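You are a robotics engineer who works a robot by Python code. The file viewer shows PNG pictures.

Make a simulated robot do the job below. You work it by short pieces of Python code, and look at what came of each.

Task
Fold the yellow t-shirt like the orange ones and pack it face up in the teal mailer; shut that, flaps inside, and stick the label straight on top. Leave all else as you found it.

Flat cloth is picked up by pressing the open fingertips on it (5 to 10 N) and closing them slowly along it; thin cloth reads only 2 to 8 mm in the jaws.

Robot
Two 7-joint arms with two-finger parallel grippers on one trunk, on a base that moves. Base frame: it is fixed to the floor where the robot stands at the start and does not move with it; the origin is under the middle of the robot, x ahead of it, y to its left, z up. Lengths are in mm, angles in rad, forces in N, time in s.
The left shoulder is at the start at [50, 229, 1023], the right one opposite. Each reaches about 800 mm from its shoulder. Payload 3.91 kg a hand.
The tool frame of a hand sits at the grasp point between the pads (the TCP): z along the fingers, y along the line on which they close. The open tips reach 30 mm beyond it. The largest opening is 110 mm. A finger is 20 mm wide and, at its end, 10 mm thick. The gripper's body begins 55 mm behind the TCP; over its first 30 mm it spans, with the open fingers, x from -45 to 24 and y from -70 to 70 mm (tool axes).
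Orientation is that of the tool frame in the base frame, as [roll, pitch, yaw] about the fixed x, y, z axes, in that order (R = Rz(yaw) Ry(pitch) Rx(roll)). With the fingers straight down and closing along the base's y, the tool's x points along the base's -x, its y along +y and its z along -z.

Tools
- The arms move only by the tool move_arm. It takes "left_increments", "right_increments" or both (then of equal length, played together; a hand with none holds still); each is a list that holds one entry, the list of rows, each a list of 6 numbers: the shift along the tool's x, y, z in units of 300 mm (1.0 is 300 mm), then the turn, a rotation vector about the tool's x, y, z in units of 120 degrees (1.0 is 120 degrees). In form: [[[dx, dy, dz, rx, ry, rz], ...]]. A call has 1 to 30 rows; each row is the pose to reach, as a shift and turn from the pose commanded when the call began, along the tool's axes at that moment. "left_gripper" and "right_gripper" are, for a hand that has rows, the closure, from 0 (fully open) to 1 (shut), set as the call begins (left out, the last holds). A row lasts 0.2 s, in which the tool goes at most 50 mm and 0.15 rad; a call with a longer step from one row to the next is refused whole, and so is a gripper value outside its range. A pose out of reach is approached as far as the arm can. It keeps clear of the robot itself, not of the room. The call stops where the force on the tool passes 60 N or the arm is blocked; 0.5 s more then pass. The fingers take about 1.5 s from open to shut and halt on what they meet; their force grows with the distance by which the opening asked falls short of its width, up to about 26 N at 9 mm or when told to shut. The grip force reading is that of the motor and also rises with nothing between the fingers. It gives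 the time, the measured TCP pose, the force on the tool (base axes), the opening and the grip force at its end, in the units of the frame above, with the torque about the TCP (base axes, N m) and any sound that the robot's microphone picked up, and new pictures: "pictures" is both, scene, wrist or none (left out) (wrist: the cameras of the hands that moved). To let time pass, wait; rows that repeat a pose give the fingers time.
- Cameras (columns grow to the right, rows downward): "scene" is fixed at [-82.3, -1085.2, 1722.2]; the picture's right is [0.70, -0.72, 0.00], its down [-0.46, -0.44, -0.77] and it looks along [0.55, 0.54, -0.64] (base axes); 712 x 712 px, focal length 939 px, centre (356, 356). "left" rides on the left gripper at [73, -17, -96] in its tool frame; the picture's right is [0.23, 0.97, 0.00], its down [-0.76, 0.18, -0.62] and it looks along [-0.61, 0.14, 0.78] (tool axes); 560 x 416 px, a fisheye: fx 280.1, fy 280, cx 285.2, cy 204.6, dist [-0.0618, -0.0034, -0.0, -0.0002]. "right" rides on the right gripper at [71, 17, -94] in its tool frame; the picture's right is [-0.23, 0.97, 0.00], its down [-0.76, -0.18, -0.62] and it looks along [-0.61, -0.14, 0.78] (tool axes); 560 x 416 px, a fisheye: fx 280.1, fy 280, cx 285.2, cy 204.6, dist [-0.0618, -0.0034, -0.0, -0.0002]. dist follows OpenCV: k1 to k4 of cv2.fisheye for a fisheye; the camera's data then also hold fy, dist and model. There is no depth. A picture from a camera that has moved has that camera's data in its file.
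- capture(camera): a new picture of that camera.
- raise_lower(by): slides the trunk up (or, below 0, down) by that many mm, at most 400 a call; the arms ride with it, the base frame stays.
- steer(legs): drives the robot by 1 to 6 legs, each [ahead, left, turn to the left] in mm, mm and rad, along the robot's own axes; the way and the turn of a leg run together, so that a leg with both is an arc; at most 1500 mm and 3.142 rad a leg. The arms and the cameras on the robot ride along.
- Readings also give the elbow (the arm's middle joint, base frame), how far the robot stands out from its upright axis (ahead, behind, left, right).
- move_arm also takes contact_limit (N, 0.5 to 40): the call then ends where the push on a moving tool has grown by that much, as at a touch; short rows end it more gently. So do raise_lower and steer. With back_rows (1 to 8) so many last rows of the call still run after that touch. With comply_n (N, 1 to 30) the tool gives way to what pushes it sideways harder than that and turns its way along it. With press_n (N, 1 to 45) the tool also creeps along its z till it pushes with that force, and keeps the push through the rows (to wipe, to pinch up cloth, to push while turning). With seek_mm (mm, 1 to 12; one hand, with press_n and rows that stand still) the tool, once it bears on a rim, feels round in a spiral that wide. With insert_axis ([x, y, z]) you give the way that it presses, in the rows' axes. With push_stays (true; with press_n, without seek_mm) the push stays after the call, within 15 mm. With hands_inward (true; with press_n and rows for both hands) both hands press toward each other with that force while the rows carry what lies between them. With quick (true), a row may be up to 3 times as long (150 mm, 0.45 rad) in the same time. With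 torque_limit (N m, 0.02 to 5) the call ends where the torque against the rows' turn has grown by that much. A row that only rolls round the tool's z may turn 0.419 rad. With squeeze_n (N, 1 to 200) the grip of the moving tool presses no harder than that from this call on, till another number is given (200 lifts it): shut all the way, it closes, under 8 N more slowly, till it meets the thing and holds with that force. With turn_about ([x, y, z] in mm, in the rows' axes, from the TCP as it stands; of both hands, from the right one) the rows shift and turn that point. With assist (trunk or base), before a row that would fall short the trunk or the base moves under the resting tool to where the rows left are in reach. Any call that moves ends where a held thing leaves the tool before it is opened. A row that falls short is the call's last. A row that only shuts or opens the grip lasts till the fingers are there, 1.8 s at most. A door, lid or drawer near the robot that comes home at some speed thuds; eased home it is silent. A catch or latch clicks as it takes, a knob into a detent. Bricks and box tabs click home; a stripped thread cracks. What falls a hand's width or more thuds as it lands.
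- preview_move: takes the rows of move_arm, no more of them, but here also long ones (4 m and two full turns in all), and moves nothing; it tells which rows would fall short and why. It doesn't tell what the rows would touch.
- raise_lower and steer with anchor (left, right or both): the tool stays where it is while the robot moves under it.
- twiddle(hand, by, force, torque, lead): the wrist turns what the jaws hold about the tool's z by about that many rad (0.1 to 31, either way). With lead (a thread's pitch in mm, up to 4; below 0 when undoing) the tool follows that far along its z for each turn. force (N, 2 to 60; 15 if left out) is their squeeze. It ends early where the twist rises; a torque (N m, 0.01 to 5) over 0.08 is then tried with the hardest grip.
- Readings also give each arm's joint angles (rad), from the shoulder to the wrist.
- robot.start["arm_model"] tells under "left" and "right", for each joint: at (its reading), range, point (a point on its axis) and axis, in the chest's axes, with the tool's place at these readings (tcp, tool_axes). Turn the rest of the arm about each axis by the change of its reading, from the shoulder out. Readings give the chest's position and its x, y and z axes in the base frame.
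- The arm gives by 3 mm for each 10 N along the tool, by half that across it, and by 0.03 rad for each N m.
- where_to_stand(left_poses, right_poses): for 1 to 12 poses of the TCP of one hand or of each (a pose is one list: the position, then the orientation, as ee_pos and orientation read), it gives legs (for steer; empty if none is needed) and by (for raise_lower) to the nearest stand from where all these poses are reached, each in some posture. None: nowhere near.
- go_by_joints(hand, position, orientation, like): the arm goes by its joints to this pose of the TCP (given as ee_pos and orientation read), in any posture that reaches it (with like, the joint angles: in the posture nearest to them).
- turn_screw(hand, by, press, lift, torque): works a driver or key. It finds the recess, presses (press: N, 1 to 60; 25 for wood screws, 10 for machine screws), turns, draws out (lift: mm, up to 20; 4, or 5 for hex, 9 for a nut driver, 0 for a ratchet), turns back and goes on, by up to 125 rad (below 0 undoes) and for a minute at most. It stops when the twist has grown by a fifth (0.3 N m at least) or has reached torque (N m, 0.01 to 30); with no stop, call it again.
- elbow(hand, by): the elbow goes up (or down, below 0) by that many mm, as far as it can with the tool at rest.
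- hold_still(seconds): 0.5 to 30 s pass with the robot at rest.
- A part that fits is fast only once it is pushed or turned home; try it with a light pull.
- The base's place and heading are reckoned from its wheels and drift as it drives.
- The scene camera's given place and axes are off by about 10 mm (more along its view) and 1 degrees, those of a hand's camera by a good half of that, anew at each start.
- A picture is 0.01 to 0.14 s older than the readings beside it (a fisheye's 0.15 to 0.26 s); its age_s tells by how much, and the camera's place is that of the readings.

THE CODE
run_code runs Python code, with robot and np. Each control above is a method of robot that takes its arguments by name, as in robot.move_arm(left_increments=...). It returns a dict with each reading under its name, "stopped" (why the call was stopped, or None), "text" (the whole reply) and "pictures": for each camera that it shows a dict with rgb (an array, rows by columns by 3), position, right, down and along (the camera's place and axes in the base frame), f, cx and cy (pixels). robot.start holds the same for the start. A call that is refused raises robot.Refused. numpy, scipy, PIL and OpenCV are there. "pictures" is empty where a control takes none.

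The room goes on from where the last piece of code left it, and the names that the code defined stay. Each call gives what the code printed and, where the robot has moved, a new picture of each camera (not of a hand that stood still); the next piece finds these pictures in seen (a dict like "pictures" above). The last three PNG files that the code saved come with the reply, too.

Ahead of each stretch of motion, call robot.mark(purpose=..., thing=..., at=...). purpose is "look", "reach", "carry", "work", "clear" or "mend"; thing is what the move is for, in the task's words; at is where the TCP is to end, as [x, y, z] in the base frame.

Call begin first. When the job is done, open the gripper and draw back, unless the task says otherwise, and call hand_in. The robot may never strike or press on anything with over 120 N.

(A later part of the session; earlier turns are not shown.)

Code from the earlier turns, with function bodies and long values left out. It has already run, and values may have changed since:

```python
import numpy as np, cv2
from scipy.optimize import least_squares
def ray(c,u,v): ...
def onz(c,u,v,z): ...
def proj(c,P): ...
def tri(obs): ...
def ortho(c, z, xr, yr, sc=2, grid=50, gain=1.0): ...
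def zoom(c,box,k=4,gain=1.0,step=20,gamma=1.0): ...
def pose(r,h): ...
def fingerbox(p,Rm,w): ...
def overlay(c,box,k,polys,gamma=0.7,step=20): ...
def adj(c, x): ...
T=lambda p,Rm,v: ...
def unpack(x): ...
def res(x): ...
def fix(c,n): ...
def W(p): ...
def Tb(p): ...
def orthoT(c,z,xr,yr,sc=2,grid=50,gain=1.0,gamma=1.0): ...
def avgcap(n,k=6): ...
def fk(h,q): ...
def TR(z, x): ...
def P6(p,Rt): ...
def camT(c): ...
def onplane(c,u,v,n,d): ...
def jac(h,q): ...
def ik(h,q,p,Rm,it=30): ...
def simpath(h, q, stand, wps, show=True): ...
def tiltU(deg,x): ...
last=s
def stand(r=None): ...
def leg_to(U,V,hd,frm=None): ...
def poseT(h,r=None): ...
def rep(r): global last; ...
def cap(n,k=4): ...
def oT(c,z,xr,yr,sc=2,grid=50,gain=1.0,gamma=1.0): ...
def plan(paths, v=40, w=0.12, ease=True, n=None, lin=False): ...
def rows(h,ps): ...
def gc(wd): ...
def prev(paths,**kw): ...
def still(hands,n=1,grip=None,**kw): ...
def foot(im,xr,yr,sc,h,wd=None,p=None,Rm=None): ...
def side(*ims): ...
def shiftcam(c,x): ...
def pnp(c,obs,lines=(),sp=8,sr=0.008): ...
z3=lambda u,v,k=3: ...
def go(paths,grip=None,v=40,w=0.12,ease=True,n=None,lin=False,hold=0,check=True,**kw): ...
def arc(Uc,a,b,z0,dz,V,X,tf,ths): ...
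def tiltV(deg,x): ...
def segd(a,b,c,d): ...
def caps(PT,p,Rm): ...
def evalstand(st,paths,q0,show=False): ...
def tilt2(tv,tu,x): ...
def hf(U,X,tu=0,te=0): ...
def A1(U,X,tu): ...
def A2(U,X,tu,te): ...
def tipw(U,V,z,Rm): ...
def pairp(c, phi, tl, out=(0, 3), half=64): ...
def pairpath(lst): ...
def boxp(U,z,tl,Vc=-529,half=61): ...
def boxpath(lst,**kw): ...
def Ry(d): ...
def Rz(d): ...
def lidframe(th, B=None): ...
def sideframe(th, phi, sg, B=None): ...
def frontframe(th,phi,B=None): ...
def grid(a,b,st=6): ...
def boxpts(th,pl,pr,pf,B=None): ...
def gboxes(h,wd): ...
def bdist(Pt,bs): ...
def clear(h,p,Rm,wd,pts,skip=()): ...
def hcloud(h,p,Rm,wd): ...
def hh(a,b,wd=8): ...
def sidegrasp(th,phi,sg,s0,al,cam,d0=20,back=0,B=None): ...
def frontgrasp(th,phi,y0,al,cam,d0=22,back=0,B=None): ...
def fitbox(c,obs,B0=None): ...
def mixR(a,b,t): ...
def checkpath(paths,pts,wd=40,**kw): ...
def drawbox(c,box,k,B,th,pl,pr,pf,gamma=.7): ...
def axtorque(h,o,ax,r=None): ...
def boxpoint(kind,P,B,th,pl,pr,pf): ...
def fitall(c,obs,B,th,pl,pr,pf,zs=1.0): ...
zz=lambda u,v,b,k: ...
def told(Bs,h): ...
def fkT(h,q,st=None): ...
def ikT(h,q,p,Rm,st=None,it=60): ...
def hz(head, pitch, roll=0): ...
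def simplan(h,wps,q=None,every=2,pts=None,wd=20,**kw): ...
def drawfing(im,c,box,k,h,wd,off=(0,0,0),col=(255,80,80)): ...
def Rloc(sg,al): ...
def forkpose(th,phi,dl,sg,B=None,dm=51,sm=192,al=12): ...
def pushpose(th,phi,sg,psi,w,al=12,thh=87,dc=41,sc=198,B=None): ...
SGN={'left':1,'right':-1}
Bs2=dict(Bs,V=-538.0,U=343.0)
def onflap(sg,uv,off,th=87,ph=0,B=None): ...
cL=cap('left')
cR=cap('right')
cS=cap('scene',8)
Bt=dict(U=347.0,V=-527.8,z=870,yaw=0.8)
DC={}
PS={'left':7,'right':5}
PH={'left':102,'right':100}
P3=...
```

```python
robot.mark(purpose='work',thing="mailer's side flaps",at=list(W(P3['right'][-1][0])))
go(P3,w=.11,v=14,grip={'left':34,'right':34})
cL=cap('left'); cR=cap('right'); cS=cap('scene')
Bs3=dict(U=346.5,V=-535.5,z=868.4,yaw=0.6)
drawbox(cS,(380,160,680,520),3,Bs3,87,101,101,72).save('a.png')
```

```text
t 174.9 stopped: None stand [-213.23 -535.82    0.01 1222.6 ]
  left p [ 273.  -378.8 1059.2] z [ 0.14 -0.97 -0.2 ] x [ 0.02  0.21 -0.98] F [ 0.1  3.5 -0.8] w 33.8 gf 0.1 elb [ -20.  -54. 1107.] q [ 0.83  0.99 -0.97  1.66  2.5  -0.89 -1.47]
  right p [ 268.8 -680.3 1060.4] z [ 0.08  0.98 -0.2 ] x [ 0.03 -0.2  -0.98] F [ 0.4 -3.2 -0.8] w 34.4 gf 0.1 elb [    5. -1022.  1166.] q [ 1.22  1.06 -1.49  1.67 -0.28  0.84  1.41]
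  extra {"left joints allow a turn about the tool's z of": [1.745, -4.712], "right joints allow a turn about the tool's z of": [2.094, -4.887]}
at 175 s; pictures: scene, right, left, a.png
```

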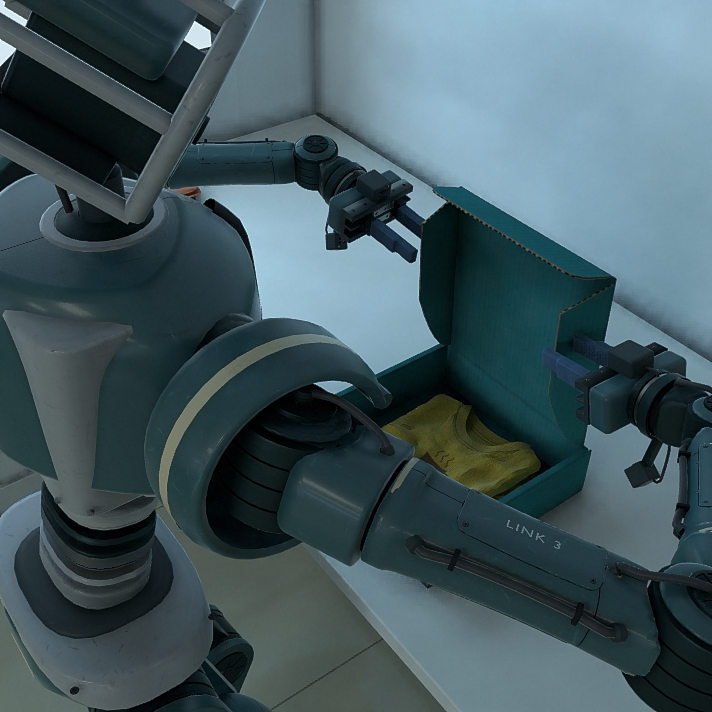

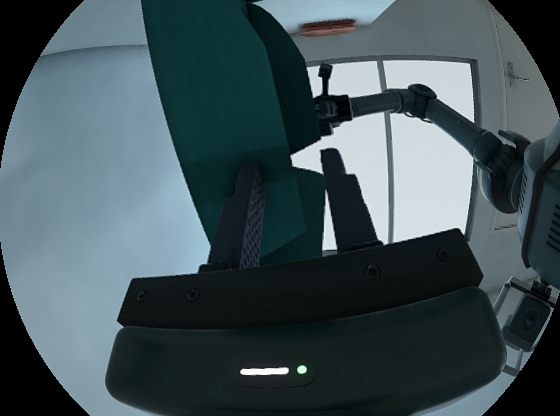

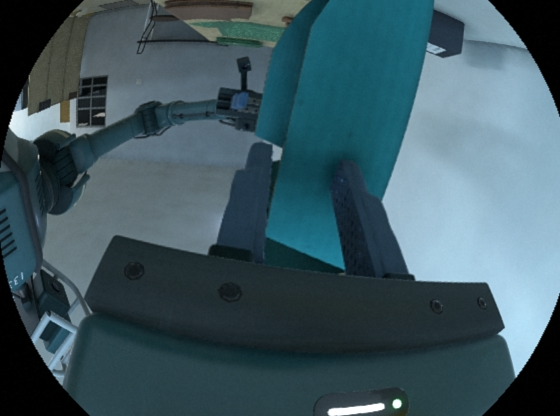

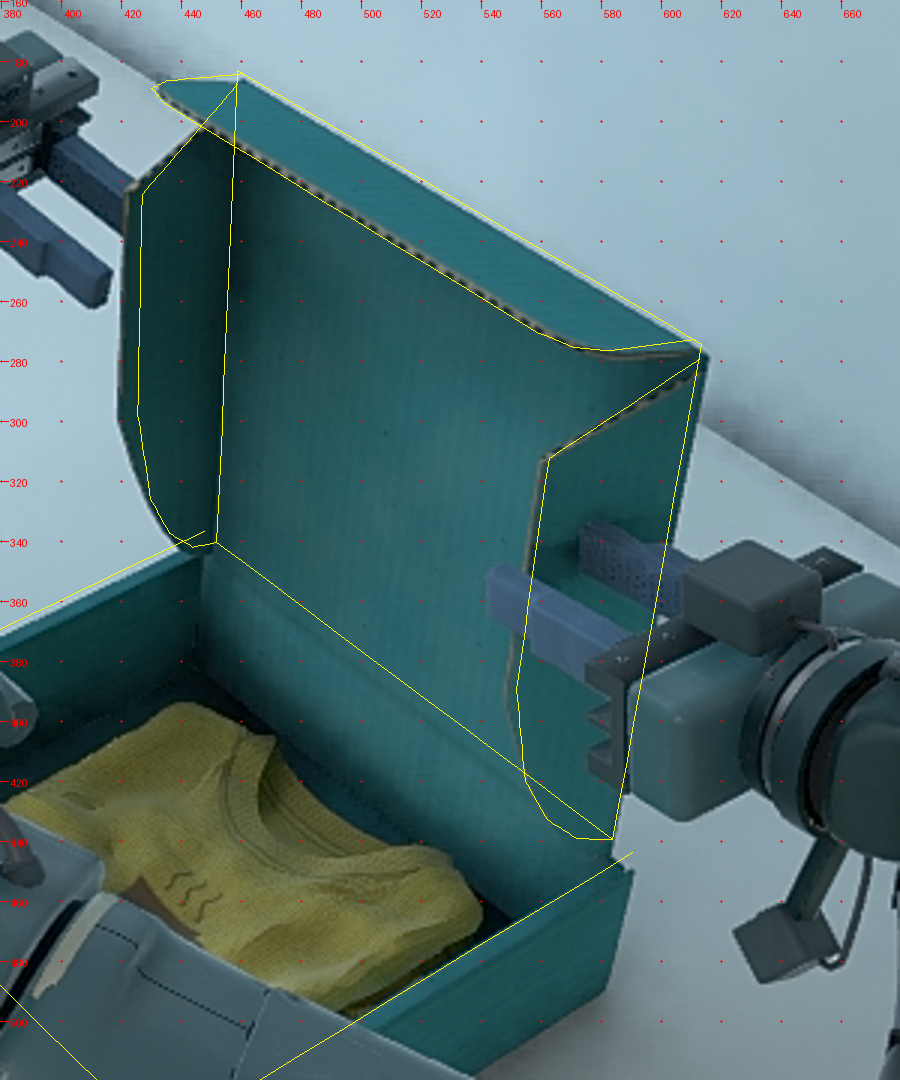

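```python
side(zoom(cS,(400,170,480,360),5,gamma=.6,step=10),zoom(cS,(530,260,630,500),4,gamma=.6,step=10)).save('a.png')
side(zoom(cL,(200,0,480,290),3,gamma=.6,step=20),zoom(cR,(120,0,400,290),3,gamma=.5,step=20)).save('b.png')
```

```text
at 175 s; pictures: a.png, b.png
```

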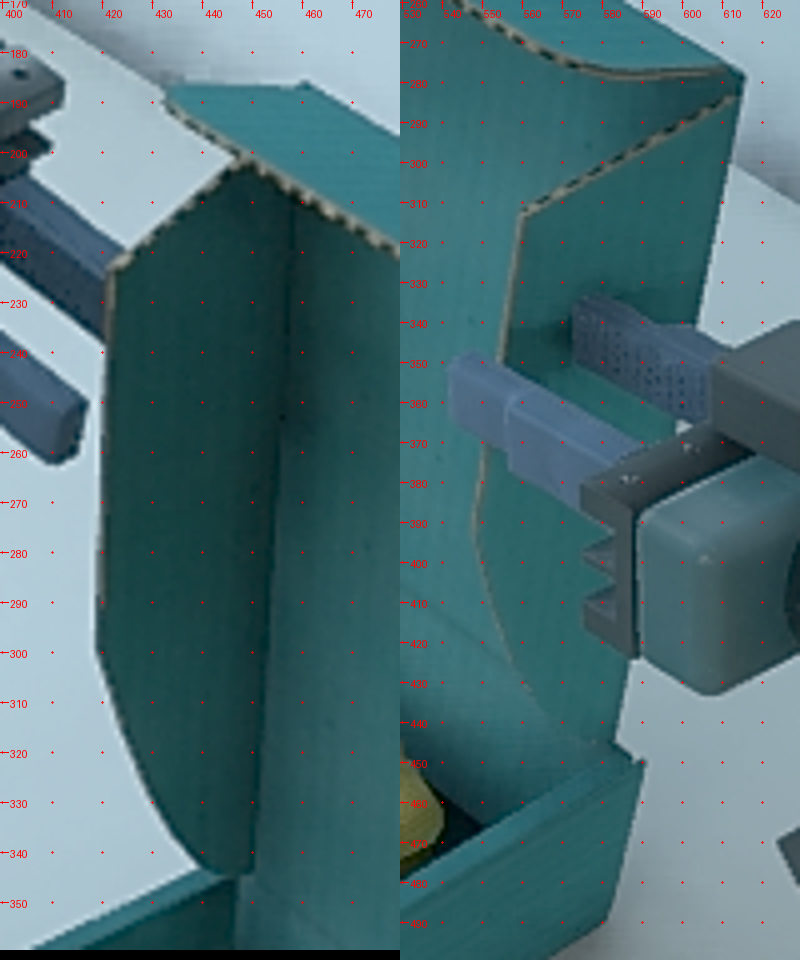

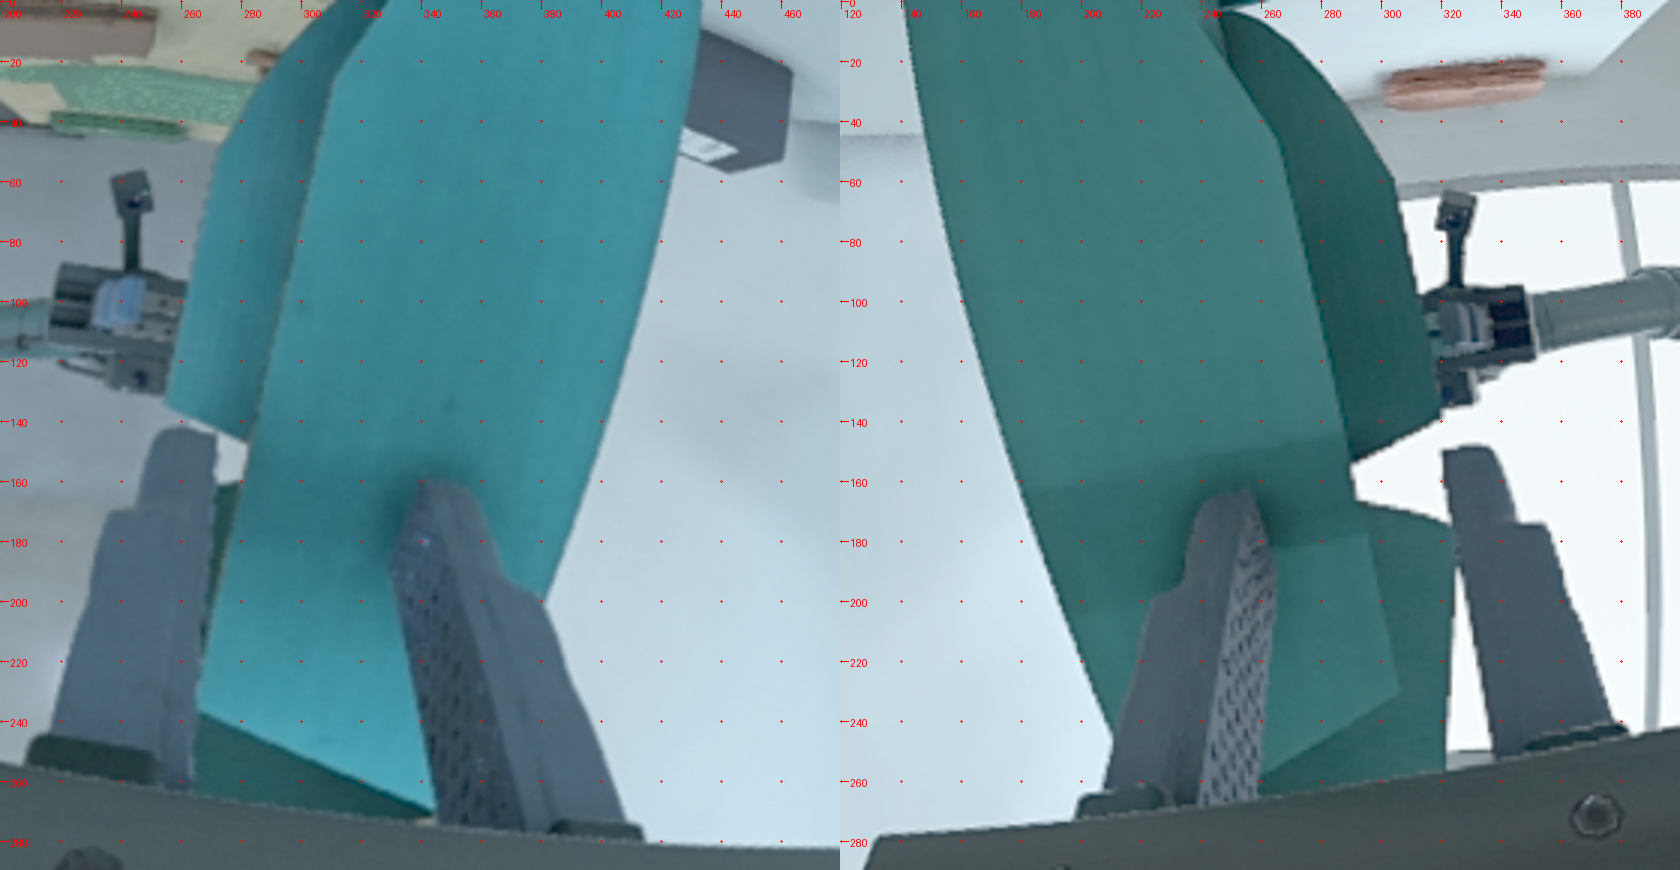

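```python
def fit3(cams,pt,ln,x0,show=True):
    # x: U,V,yaw,th,pl,pr,pf, offL(3), offR(3), depth, s_corner, s_kink
    x0=np.array(list(x0)+[3.5,8,1,0,10,2.5,63,228,112],float); sig=np.array([20,20,5,10,30,30,30,3,3,2,3,3,2,1,2,2.])
    def P(x,kind,nm,cam):
        B=dict(U=x[0],V=x[1],z=868.4,yaw=x[2]); sg={'L':1,'R':-1}.get(kind,1)
        if isinstance(nm,str): nm=[0,sg*x[13],x[14] if nm=='c' else x[15]]
        X=boxpoint(kind,nm,B,*x[3:7])
        return X+{'s':0,'l':x[7:10],'r':x[10:13]}[cam]
    def f(x):
        r=[]
        for cam,kind,nm,uv in pt: r+=list(proj(cams[cam],P(x,kind,nm,cam))-uv)
        for cam,kind,a,b,uvs in ln:
            A,Bq=P(x,kind,a,cam),P(x,kind,b,cam); c=cams[cam]; n=np.cross(A-c['position'],Bq-c['position']); n/=np.linalg.norm(n)
            r+=[c['f']*(ray(c,*uv)@n) for uv in uvs]
        return r+list((x-x0)/sig)
    so=least_squares(f,x0); x=so.x
    if show: print('U,V,yaw,th,pl,pr,pf',np.round(x[:7],1),'offL',np.round(x[7:10],1),'offR',np.round(x[10:13],1),np.round(x[13:],1)); print(np.round(so.fun[:-16],1))
    return x
pt=[('s','L','c',(421.7,222.7)),('s','L','k',(419,299.3)),('s','R','c',(559.5,312.3)),('s','R','k',(548,392)),
    ('s','lid',[1.5,129,263],(460.5,186)),('s','lid',[1.5,-129,263],(615.7,278.7)),('s','box',[1,-139,0],(590.7,449.5)),('s','box',[1,-139,-72],(581.5,489.5)),
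    ('l','L','k',(311,25)),('l','L','c',(265,236)),('l','R','k',(272,51)),('l','R','c',(255,134)),
    ('r','R','k',(265.5,46)),('r','R','c',(306,229)),('r','L','k',(304.5,59)),('r','L','c',(320,139))]
ln=[('s','lid',[-1.5,127,0],[-1.5,127,250],[(458,215),(450,340)]),
    ('l','lid',[1,129.5,0],[1,129.5,250],[(433,5),(419,80),(400,145),(381,198)]),
    ('r','lid',[1,-129.5,0],[1,-129.5,250],[(142,5),(156,80),(181,160),(210,243)])]
x=fit3(dict(s=cS,l=cL,r=cR),pt,ln,[346,-542,0.6,87,92,108,73])
for h,sg,off,ph in(('left',1,x[7:10],x[4]),('right',-1,x[10:13],x[5])):
    B=dict(U=x[0]+off[0],V=x[1]+off[1],z=868.4+off[2],yaw=x[2]); o,Rm=sideframe(x[3],ph,sg,B); p,Rh=poseT(h); so=np.sign(Rloc(sg,12)[0,1]); w=last[h+'_gripper_width']
    print(h,B,[np.round((p+Rh@[-8,so*(w/2+y),28]-o)@Rm,1) for y in(2,8)])
```

```text
U,V,yaw,th,pl,pr,pf [ 336.6 -543.1    1.1   87.9   92.2  110.5   73. ] offL [ 3.2  7.  -0.9] offR [-1.  13.2  3.6] [ 62.7 231.5 112.5]
[-0.2  2.3  0.3  1.4  0.9 -0.6  0.5 -1.  -1.4 -0.4  1.4 -1.  -0.5  0.3 -0.4 -0.9  1.6 -1.6  2.1 -0.6 -3.1  2.  -2.9  4.3 -0.2  1.7  1.  -1.   0.3
 -1.6  1.8 -1.7  1.1  0.2 -2.6 -1.4  0.5  2.1 -1.4 -0.3 -1.4  1.4]
left {'U': np.float64(339.7128022569175), 'V': np.float64(-536.0665243670987), 'z': np.float64(867.4963419174461), 'yaw': np.float64(1.077503413537775)} [array([  4.7,  34.2, 196.3]), array([  5.1,  28.3, 196.4])]
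right {'U': np.float64(335.57814452538076), 'V': np.float64(-529.8729363310077), 'z': np.float64(871.9949811384631), 'yaw': np.float64(1.077503413537775)} [array([  8.2, -40.5, 193.2]), array([  6.6, -34.7, 193.3])]
at 175 s; pictures: none, as the robot has not moved
```

```python
HG={'left':np.array([341.5,-536,869.]),'right':np.array([338.5,-530,871.])}; YW=1.0; TH0=88
REFT={h:np.array([-8,np.sign(Rloc(sg,12)[0,1])*(17+y),28]) for (h,sg),y in zip(SGN.items(),(5,8))}
REF0={h:poseT(h)[0]+poseT(h)[1]@REFT[h] for h in SGN}
def downpose(h,th,psi,al,push=0):
    sg=SGN[h]; l=Ry(th-TH0)@Rz(YW).T@(REF0[h]-HG[h])+[0,-sg*push,0]
    Rh=Rz(YW)@Ry(-3)@Rz(sg*psi)@Rloc(sg,al)
    return HG[h]+Rz(YW)@l-Rh@REFT[h],Rh
P4={'left':[downpose('left',th,ps,al,pu) for th,ps,al,pu in((85,10,12,3),(78,10,13,5),(68,8,14,5),(58,6,16,5),(48,4.5,17,5))],
    'right':[downpose('right',th,ps,al) for th,ps,al in((85,5,12),(78,5,13),(68,5,14),(58,4,16),(48,4,17))]}
for h in SGN: print([np.round(a[0]) for a in P4[h]])
robot.mark(purpose='work',thing="mailer's lid",at=list(W(P4['right'][-1][0])))
go(P4,v=14)
cL=cap('left'); cR=cap('right'); cS=cap('scene')
zoom(cS,(330,240,660,580),3,gamma=.6,step=20).save('a.png')
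```

```text
[array([ 262., -383., 1057.]), array([ 239., -386., 1050.]), array([ 209., -385., 1035.]), array([ 182., -385., 1015.]), array([ 159., -385.,  990.])]
[array([ 259., -681., 1058.]), array([ 236., -681., 1050.]), array([ 206., -682., 1034.]), array([ 179., -683., 1014.]), array([ 156., -683.,  989.])]
t 177.6 stopped: None stand [-213.23 -535.82    0.01 1223.  ]
  left p [ 158.9 -384.9  991.9] z [ 0.11 -0.95 -0.28] x [ 0.03  0.29 -0.96] F [-1.   3.9  2. ] w 33.6 gf 0.1 elb [ -89.  -21. 1120.] q [ 0.55  1.2  -0.99  2.    2.48 -0.7  -1.63]
  right p [ 155.6 -682.3  989.2] z [ 0.07  0.95 -0.29] x [ 0.04 -0.29 -0.96] F [-0.9 -3.2  0.6] w 34.2 gf 0.0 elb [  -58. -1051.  1165.] q [ 1.02  1.27 -1.57  2.   -0.36  0.65  1.25]
  extra {"left joints allow a turn about the tool's z of": [1.745, -4.887], "right joints allow a turn about the tool's z of": [2.269, -4.887]}
at 178 s; pictures: scene, right, left, a.png
```

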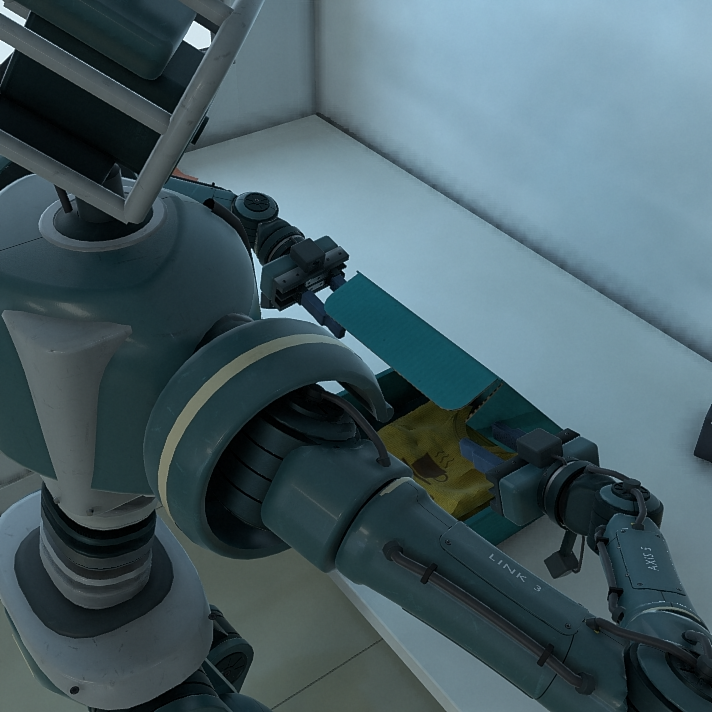

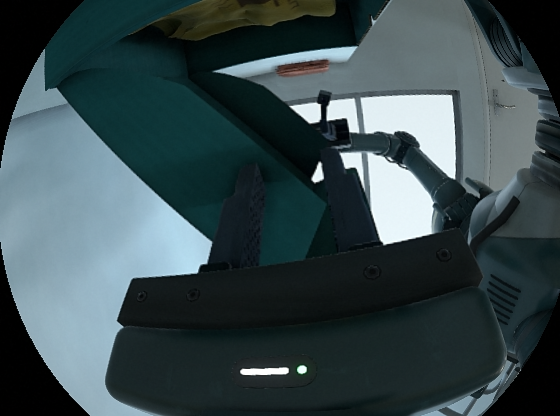

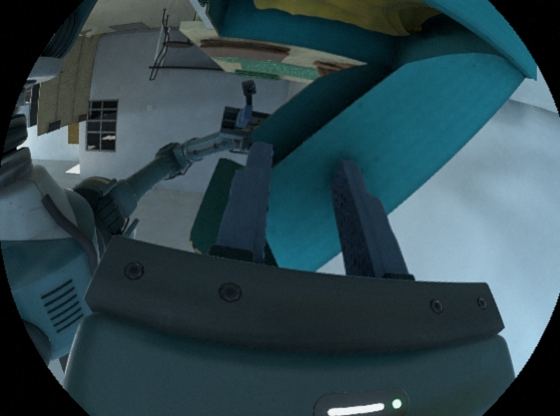

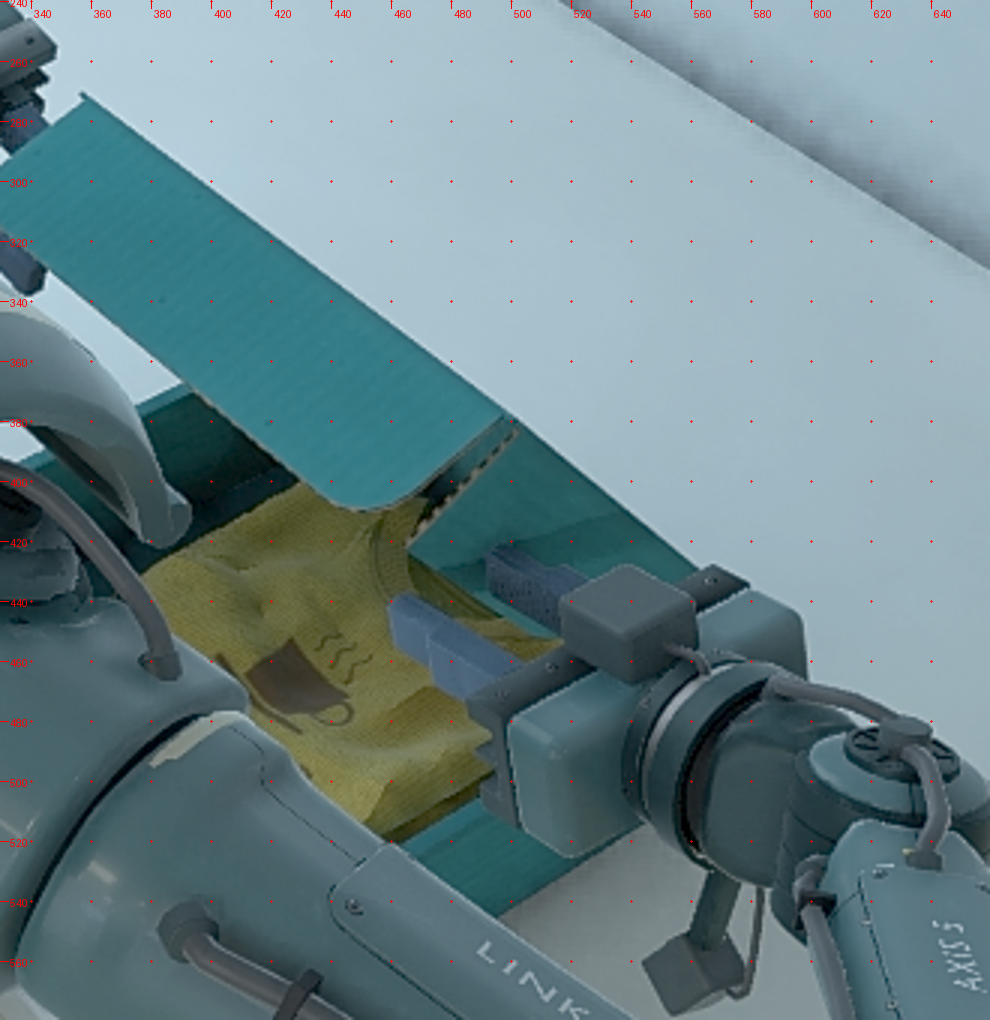

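```python
cL=cap('left',8); cR=cap('right',8)
zoom(cL,(170,0,560,290),4,gamma=.5,step=20).save('a.png')
zoom(cR,(20,0,410,290),4,gamma=.45,step=20).save('b.png')
```

```text
at 178 s; pictures: a.png, b.png
```

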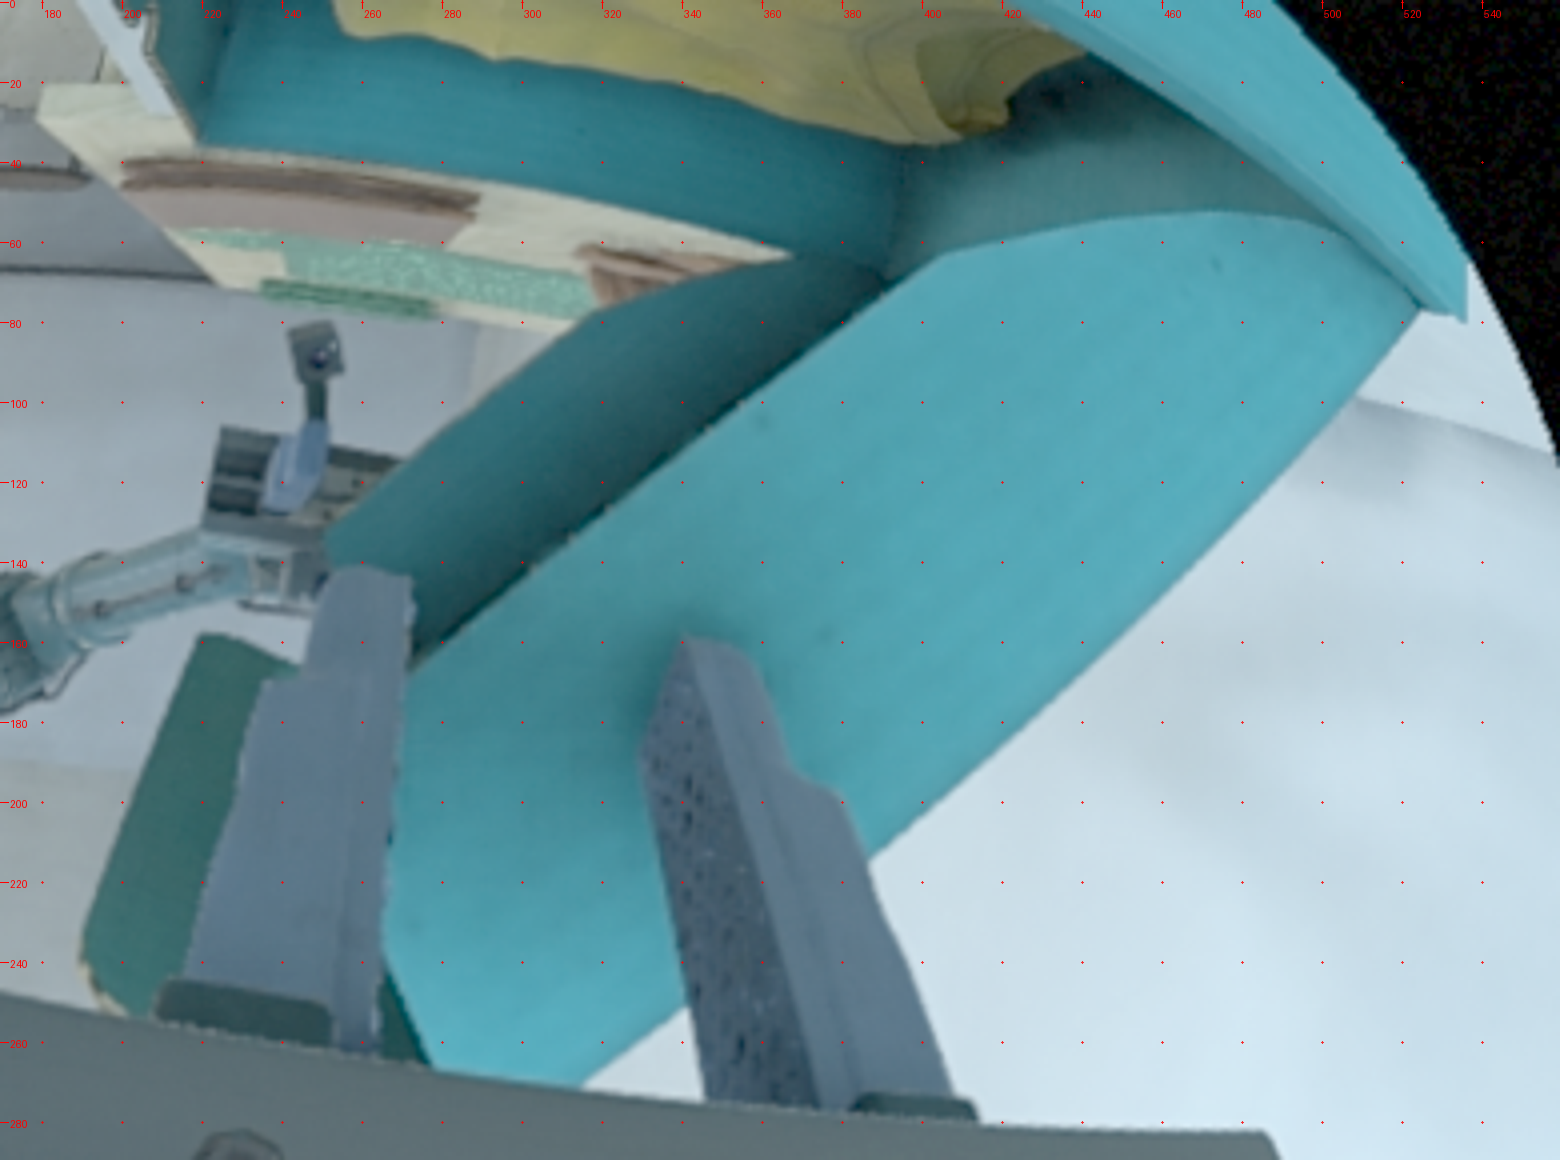

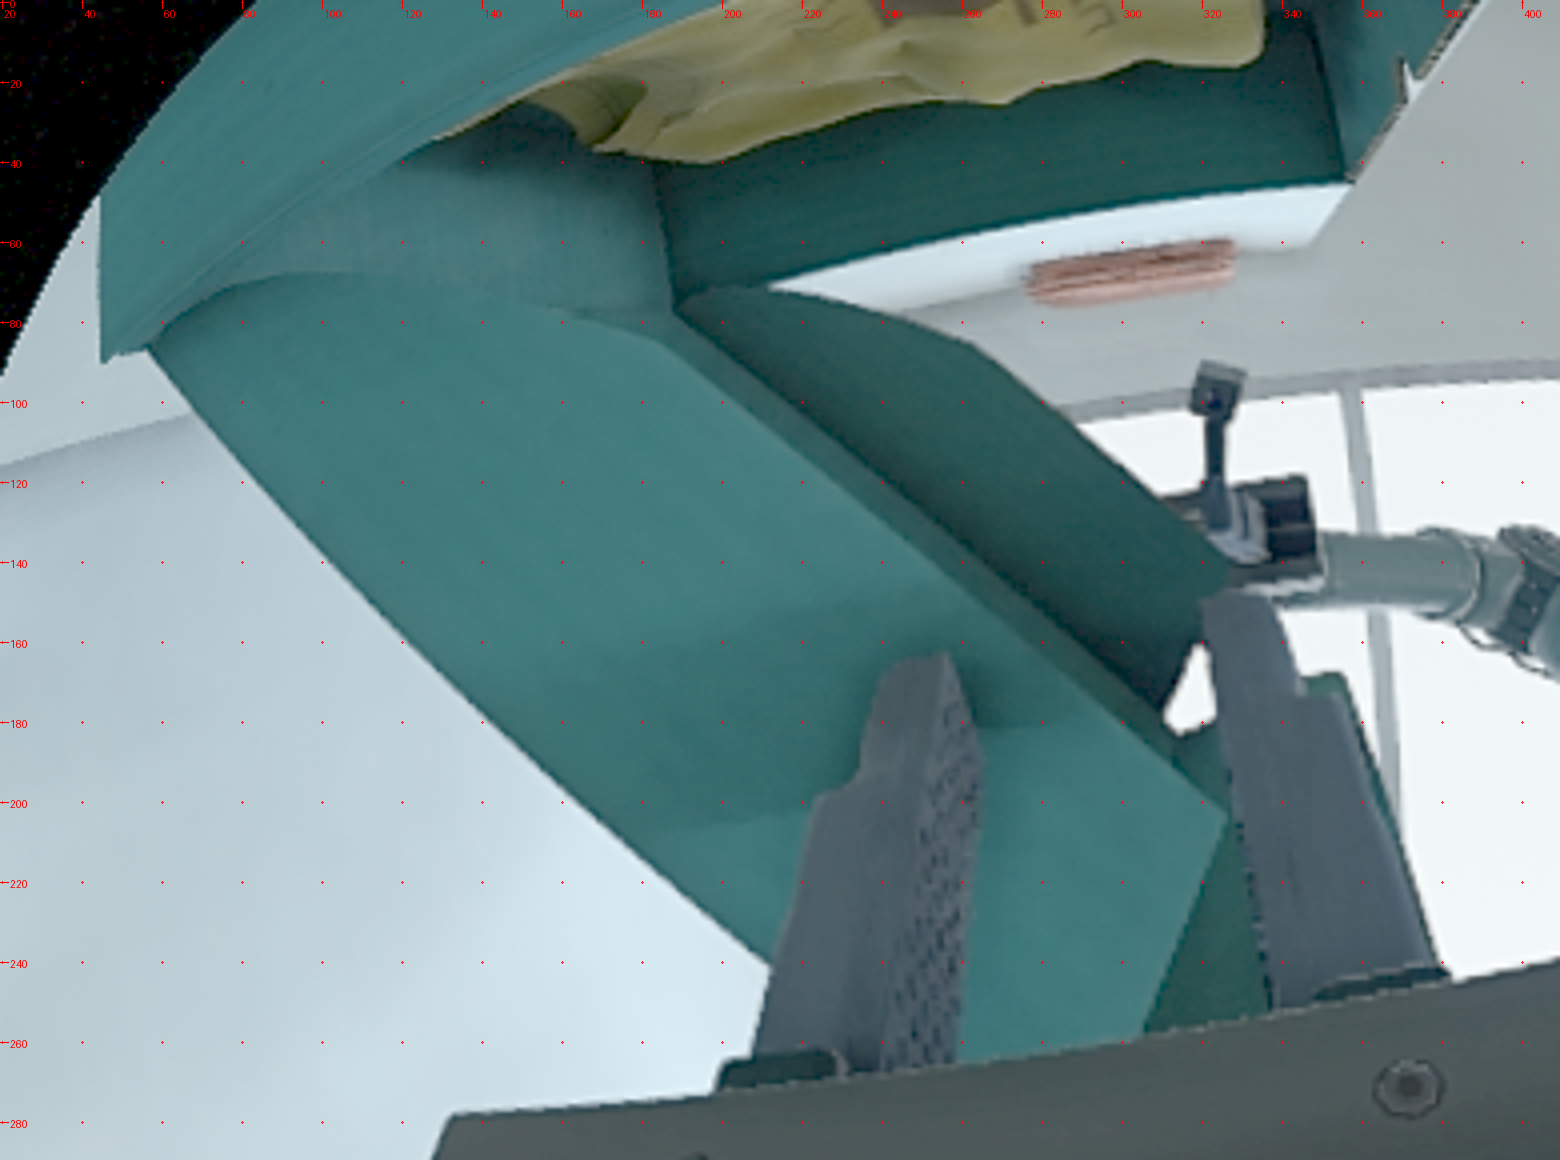

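```python
pt=[('s','R','c',(465.5,420)),('s','lid',[1.5,129,263],(357,270.5)),('s','lid',[1.5,-129,263],(499.5,377)),
    ('l','L','k',(405.5,62.5)),('l','L','c',(263.5,234)),('l','R','k',(319,77.5)),('l','R','c',(250,134)),('l','box',[1,139,1],(536,80)),('l','box',[-263,-137,1],(219,36)),
    ('r','R','k',(184,85)),('r','R','c',(326,203)),('r','L','k',(263,85.5)),('r','box',[1,-139,1],(45,90)),('r','box',[-263,137,1],(357,45))]
ln=[('l','lid',[1,129.5,0],[1,129.5,250],[(524,77),(490,116),(440,167),(387,214),(315,271)]),
    ('r','lid',[1,-129.5,0],[1,-129.5,250],[(57,86),(100,138),(150,187),(212,240)]),
    ('s','F',[0,100,64],[0,-100,64],[(340,322.5),(380,356),(430,399)])]
x=fit3(dict(s=cS,l=cL,r=cR),pt,ln,[338,-543,1,48,100,108,73])
def tips(x):
    for h,sg,off,ph in(('left',1,x[7:10],x[4]),('right',-1,x[10:13],x[5])):
        B=dict(U=x[0]+off[0],V=x[1]+off[1],z=868.4+off[2],yaw=x[2]); o,Rm=sideframe(x[3],ph,sg,B); p,Rh=poseT(h); so=np.sign(Rloc(sg,12)[0,1]); w=last[h+'_gripper_width']
        print(h,{k:round(v,1) for k,v in B.items()},[np.round((p+Rh@[-8,so*y,28]-o)@Rm,1) for y in(w/2+2,w/2+8,-w/2-2,-w/2-8)])
tips(x)
```

```text
U,V,yaw,th,pl,pr,pf [ 330.4 -541.6    1.3   50.1   79.   107.9   79.8] offL [9.9 0.8 0.6] offR [ 4.8 13.5 -1.5] [ 62.9 233.7 114.8]
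[  0.2   0.5  -2.6  -2.3   3.4  -0.2  15.5   8.9 -10.4 -16.1  -5.5   5.7  -1.8   6.1  -8.4  -3.3  -3.4   4.9  -0.7   1.2  -1.5   2.2   4.   -0.2
   2.4  -3.    0.5  -2.7  -4.1  -1.4   1.2   4.    6.5  -0.8   0.5  -0.   -0.9  -1.5  -0.4   1.8]
left {'U': np.float64(340.3), 'V': np.float64(-540.7), 'z': np.float64(869.0), 'yaw': np.float64(1.3)} [array([ -4. ,  41. , 195.5]), array([ -2.6,  36.4, 191.9]), array([-12.5,  70. , 217.8]), array([-13.8,  74.7, 221.4])]
right {'U': np.float64(335.2), 'V': np.float64(-528.1), 'z': np.float64(866.9), 'yaw': np.float64(1.3)} [array([  8.2, -45.1, 198.1]), array([  7.1, -40.4, 194.5]), array([ 14.9, -75.1, 220.8]), array([ 15.9, -79.8, 224.4])]
at 178 s; pictures: none, as the robot has not moved
```

```python
pt=[a for a in pt if not(a[0]=='l' and a[1]=='L' and a[2]=='c')]
ln+=[('l','L','k','c',[(360,97),(320,128),(273,166)]),('r','L','k','c',[(290,106),(312,125),(326,139)])]
x=fit3(dict(s=cS,l=cL,r=cR),pt,ln,[338,-543,1,48,100,108,73]); tips(x)
```

```text
U,V,yaw,th,pl,pr,pf [ 338.8 -537.7    1.5   48.3  105.8  110.4   71.6] offL [ 4.5  2.6 -3.1] offR [-3.   9.2  2.6] [ 62.8 232.5 113.1]
[ 0.3 -0.3 -3.  -0.3  2.6  1.1 -0.4  0.1 -0.5  0.4 -0.3 -0.3 -2.6 -5.1 -0.9  2.1 -1.1  1.3  1.1 -2.4 -1.3 -0.5  1.9  1.8  1.  -0.3 -0.8  0.3  0.7
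  1.4  1.7 -3.9 -0.9  0.4  1.5 -1.7 -0.4  1.9 -0.2  0.4  1.2 -0.6  0.4  2.2]
left {'U': np.float64(343.3), 'V': np.float64(-535.0), 'z': np.float64(865.3), 'yaw': np.float64(1.5)} [array([  8.2,  33.4, 201.2]), array([  7.4,  28.8, 197.5]), array([ 13.7,  62.4, 224.5]), array([ 14.5,  67.1, 228.2])]
right {'U': np.float64(335.8), 'V': np.float64(-528.5), 'z': np.float64(871.0), 'yaw': np.float64(1.5)} [array([  8.3, -42.4, 197. ]), array([  7.1, -37.9, 193.3]), array([ 15.9, -71.4, 220.7]), array([ 17.1, -76. , 224.4])]
at 178 s; pictures: none, as the robot has not moved
```

```python
P5={'left':[downpose('left',th,ps,al,5) for th,ps,al in((38,4,19),(28,3,21),(19,2,23))],
    'right':[downpose('right',th,ps,al) for th,ps,al in((38,4,19),(28,3,21),(19,3,23))]}
for h in SGN: print([np.round(a[0]) for a in P5[h]], round(hcloud(h,*P5[h][-1],34)[:,2].min()))
robot.mark(purpose='work',thing="mailer's lid",at=list(W(P5['right'][-1][0])))
go(P5,v=13)
cL=cap('left'); cR=cap('right'); cS=cap('scene')
side(zoom(cL,(100,0,560,300),2,gamma=.5,step=20),zoom(cR,(10,0,470,300),2,gamma=.45,step=20)).save('a.png')
```

```text
[array([ 140., -385.,  963.]), array([ 127., -385.,  932.]), array([ 120., -385.,  903.])] 839
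[array([ 138., -683.,  961.]), array([ 125., -684.,  930.]), array([ 118., -684.,  900.])] 837
t 180.0 stopped: None stand [-213.23 -535.82    0.01 1222.6 ]
  left p [ 121.6 -385.7  901.9] z [ 0.07 -0.92 -0.39] x [ 0.03  0.39 -0.92] F [ 0.3 -0.1  0. ] w 33.6 gf 0.1 elb [ -95.  -28. 1099.] q [ 0.45  1.16 -1.11  1.94  2.36 -0.65 -1.74]
  right p [ 119.3 -682.6  899.1] z [ 0.05  0.92 -0.39] x [ 0.04 -0.39 -0.92] F [ 0.1  0.2 -0.7] w 34.2 gf 0.1 elb [  -56. -1045.  1139.] q [ 0.87  1.21 -1.63  1.94 -0.43  0.55  1.1 ]
  extra {"left joints allow a turn about the tool's z of": [1.396, -5.061], "right joints allow a turn about the tool's z of": [2.618, -4.538]}
at 180 s; pictures: scene, right, left, a.png
```

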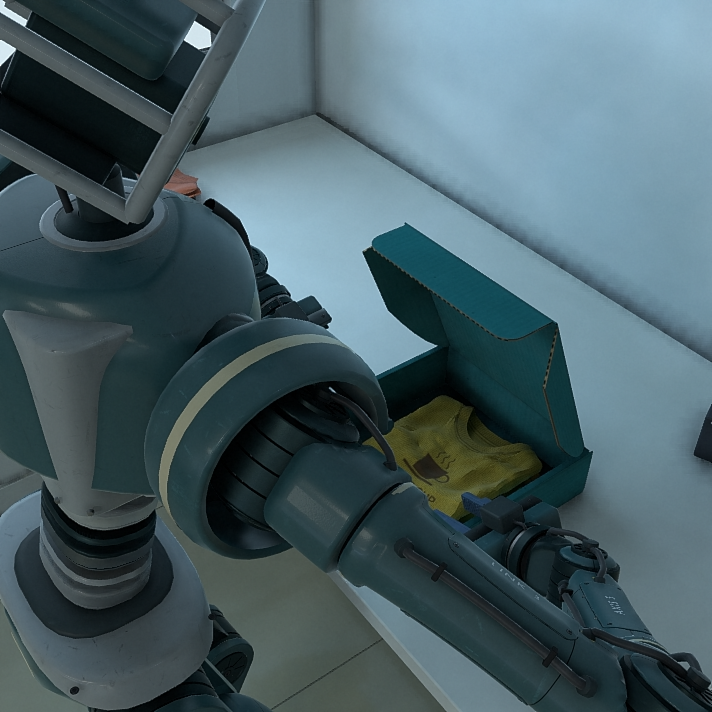

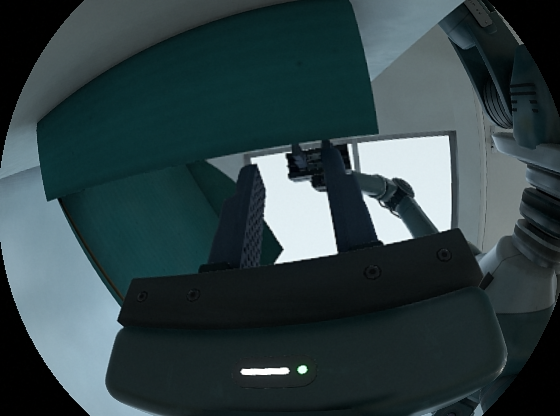

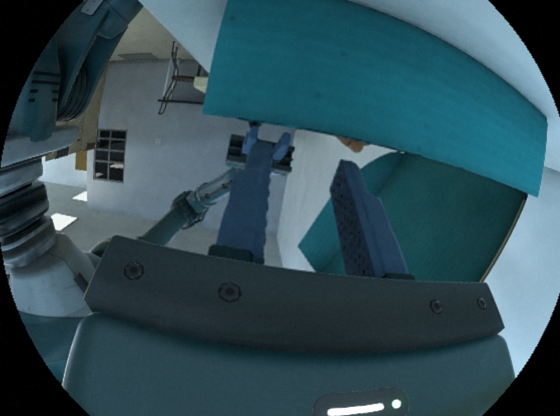

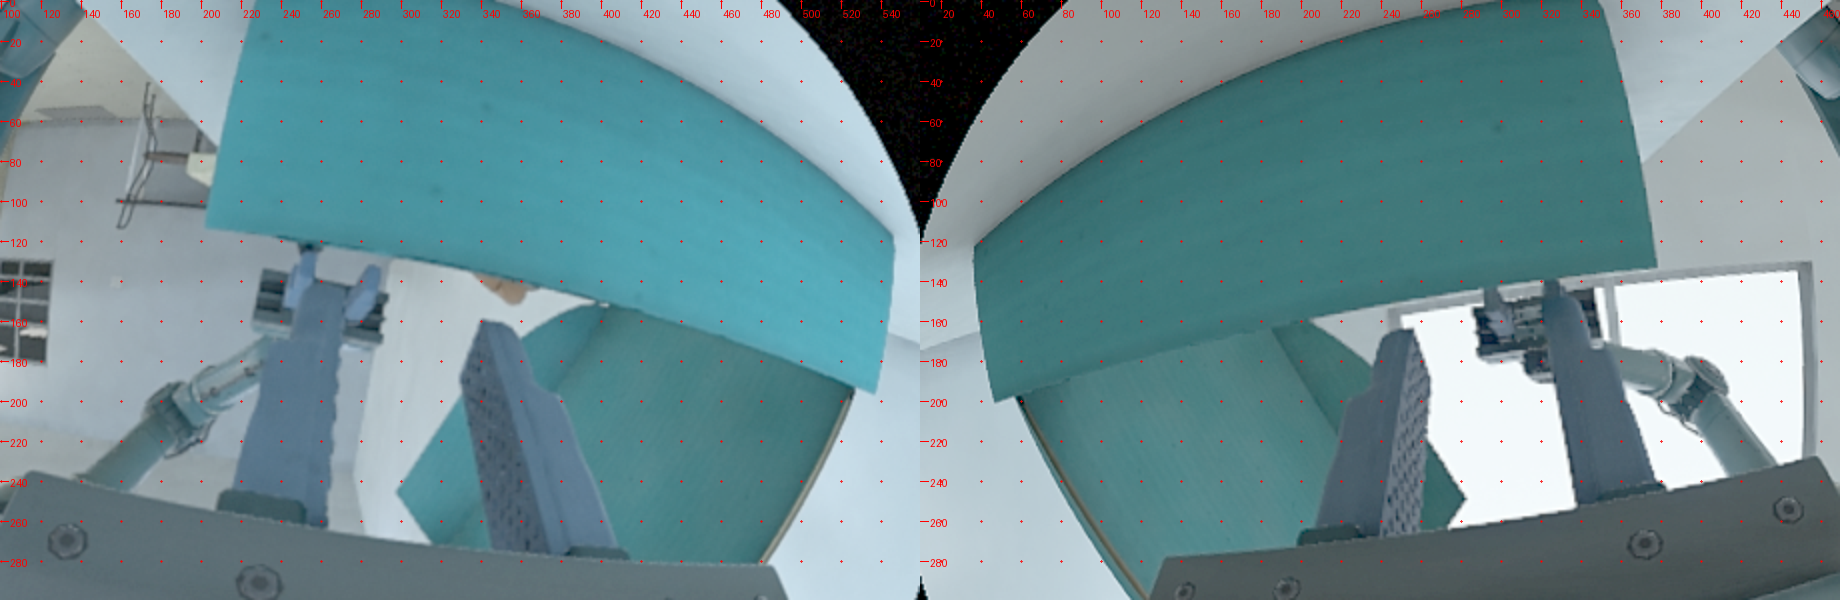

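```python
cS=cap('scene',8)
zoom(cS,(345,205,610,520),4,gamma=.6,step=10).save('a.png')
```

```text
at 180 s; pictures: a.png
```

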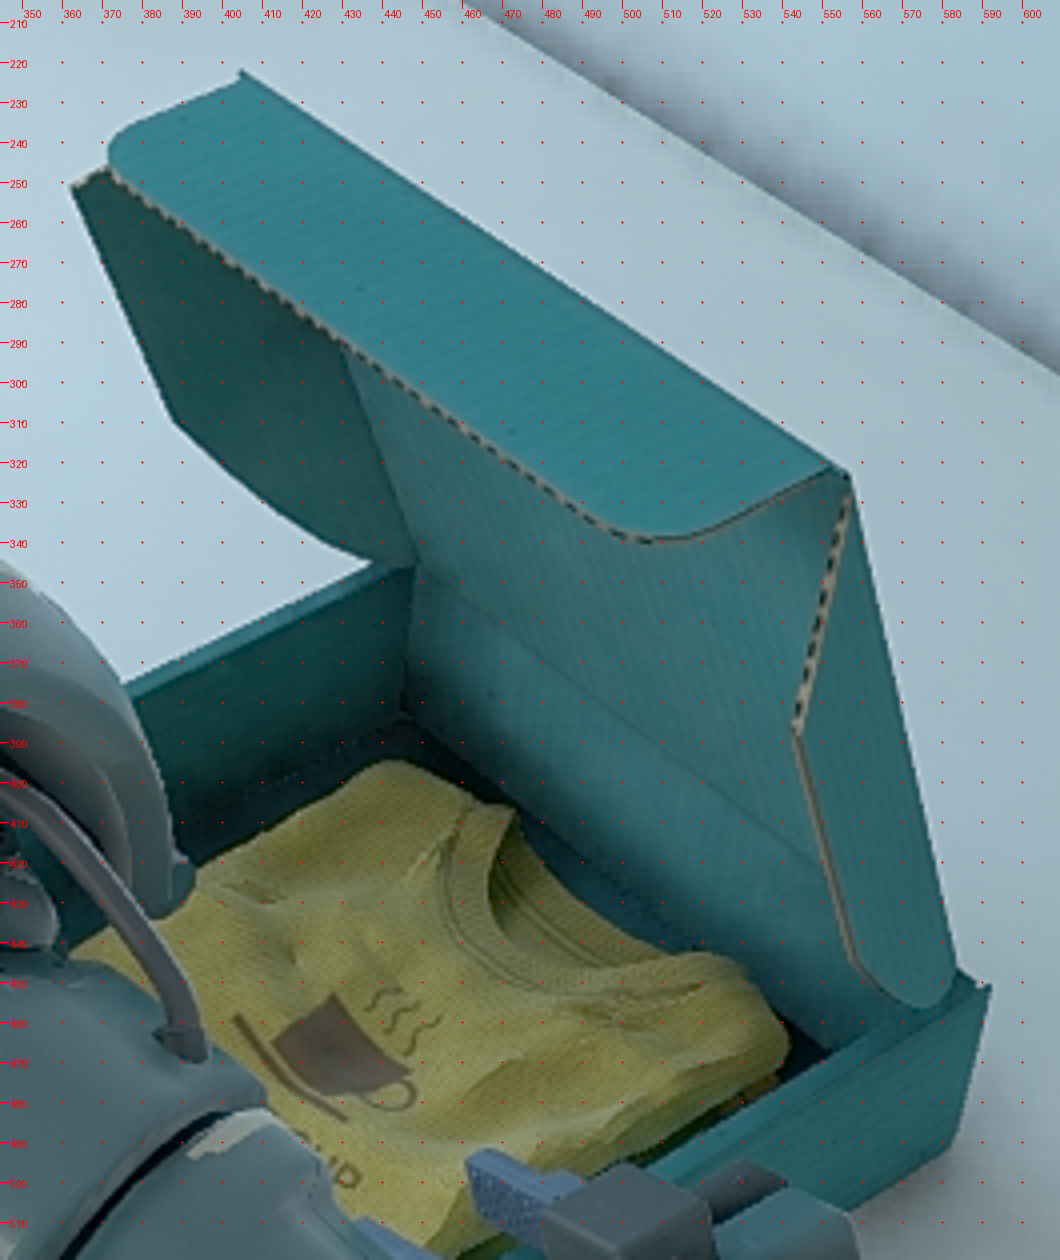

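```python
pt=[('s','L','c',(362.3,251)),('s','L','k',(388,310)),('s','R','c',(543,388)),('s','R','k',(558.5,445.5)),
    ('s','lid',[1.5,129,263],(404.5,221.7)),('s','lid',[1.5,-129,263],(557,323)),('s','box',[1,-139,0],(592,450.3)),('s','box',[1,-139,-72],(583,490)),
    ('l','box',[1,139,1],(537,196)),('l','box',[-265,139,1],(202.5,113)),('l','box',[1,139,-72],(546.5,117)),('l','R','c',(297.5,245)),
    ('r','box',[1,-139,1],(47,200)),('r','box',[-265,-139,1],(378,133)),('r','box',[1,-139,-72],(37,123)),('r','L','c',(282.5,248.5))]
ln=[('s','lid',[-1.5,127,0],[-1.5,127,250],[(430.5,293),(448,342)]),('s','F',[0,100,67],[0,-100,67],[(380,254),(430,290),(490,333)]),
    ('s','box',[0,139,1],[-260,139,1],[(375,375),(436,345.3)])]
x=fit3(dict(s=cS,l=cL,r=cR),pt,ln,[338,-543,1,66,60,65,73])
xNow=x.copy()
```

```text
U,V,yaw,th,pl,pr,pf [ 337.8 -544.2    0.8   67.1   53.5   62.7   67.7] offL [ 2.   9.4 -0.1] offR [-0.8 11.   1.1] [ 63.3 230.3 110.2]
[-0.1  1.2  0.1 -0.6  0.3  0.6  0.2 -0.6 -0.7 -0.2  0.2 -0.5 -0.9 -0.2 -0.9 -1.   1.  -3.3  0.4  1.6 -0.6 -1.4 -0.5  4.1  0.6  0.1  0.5  0.3 -1.2
  1.1 -0.9 -3.2  0.5 -0.9 -0.4  0.   0.3  1.1  1.1]
at 180 s; pictures: none, as the robot has not moved
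```

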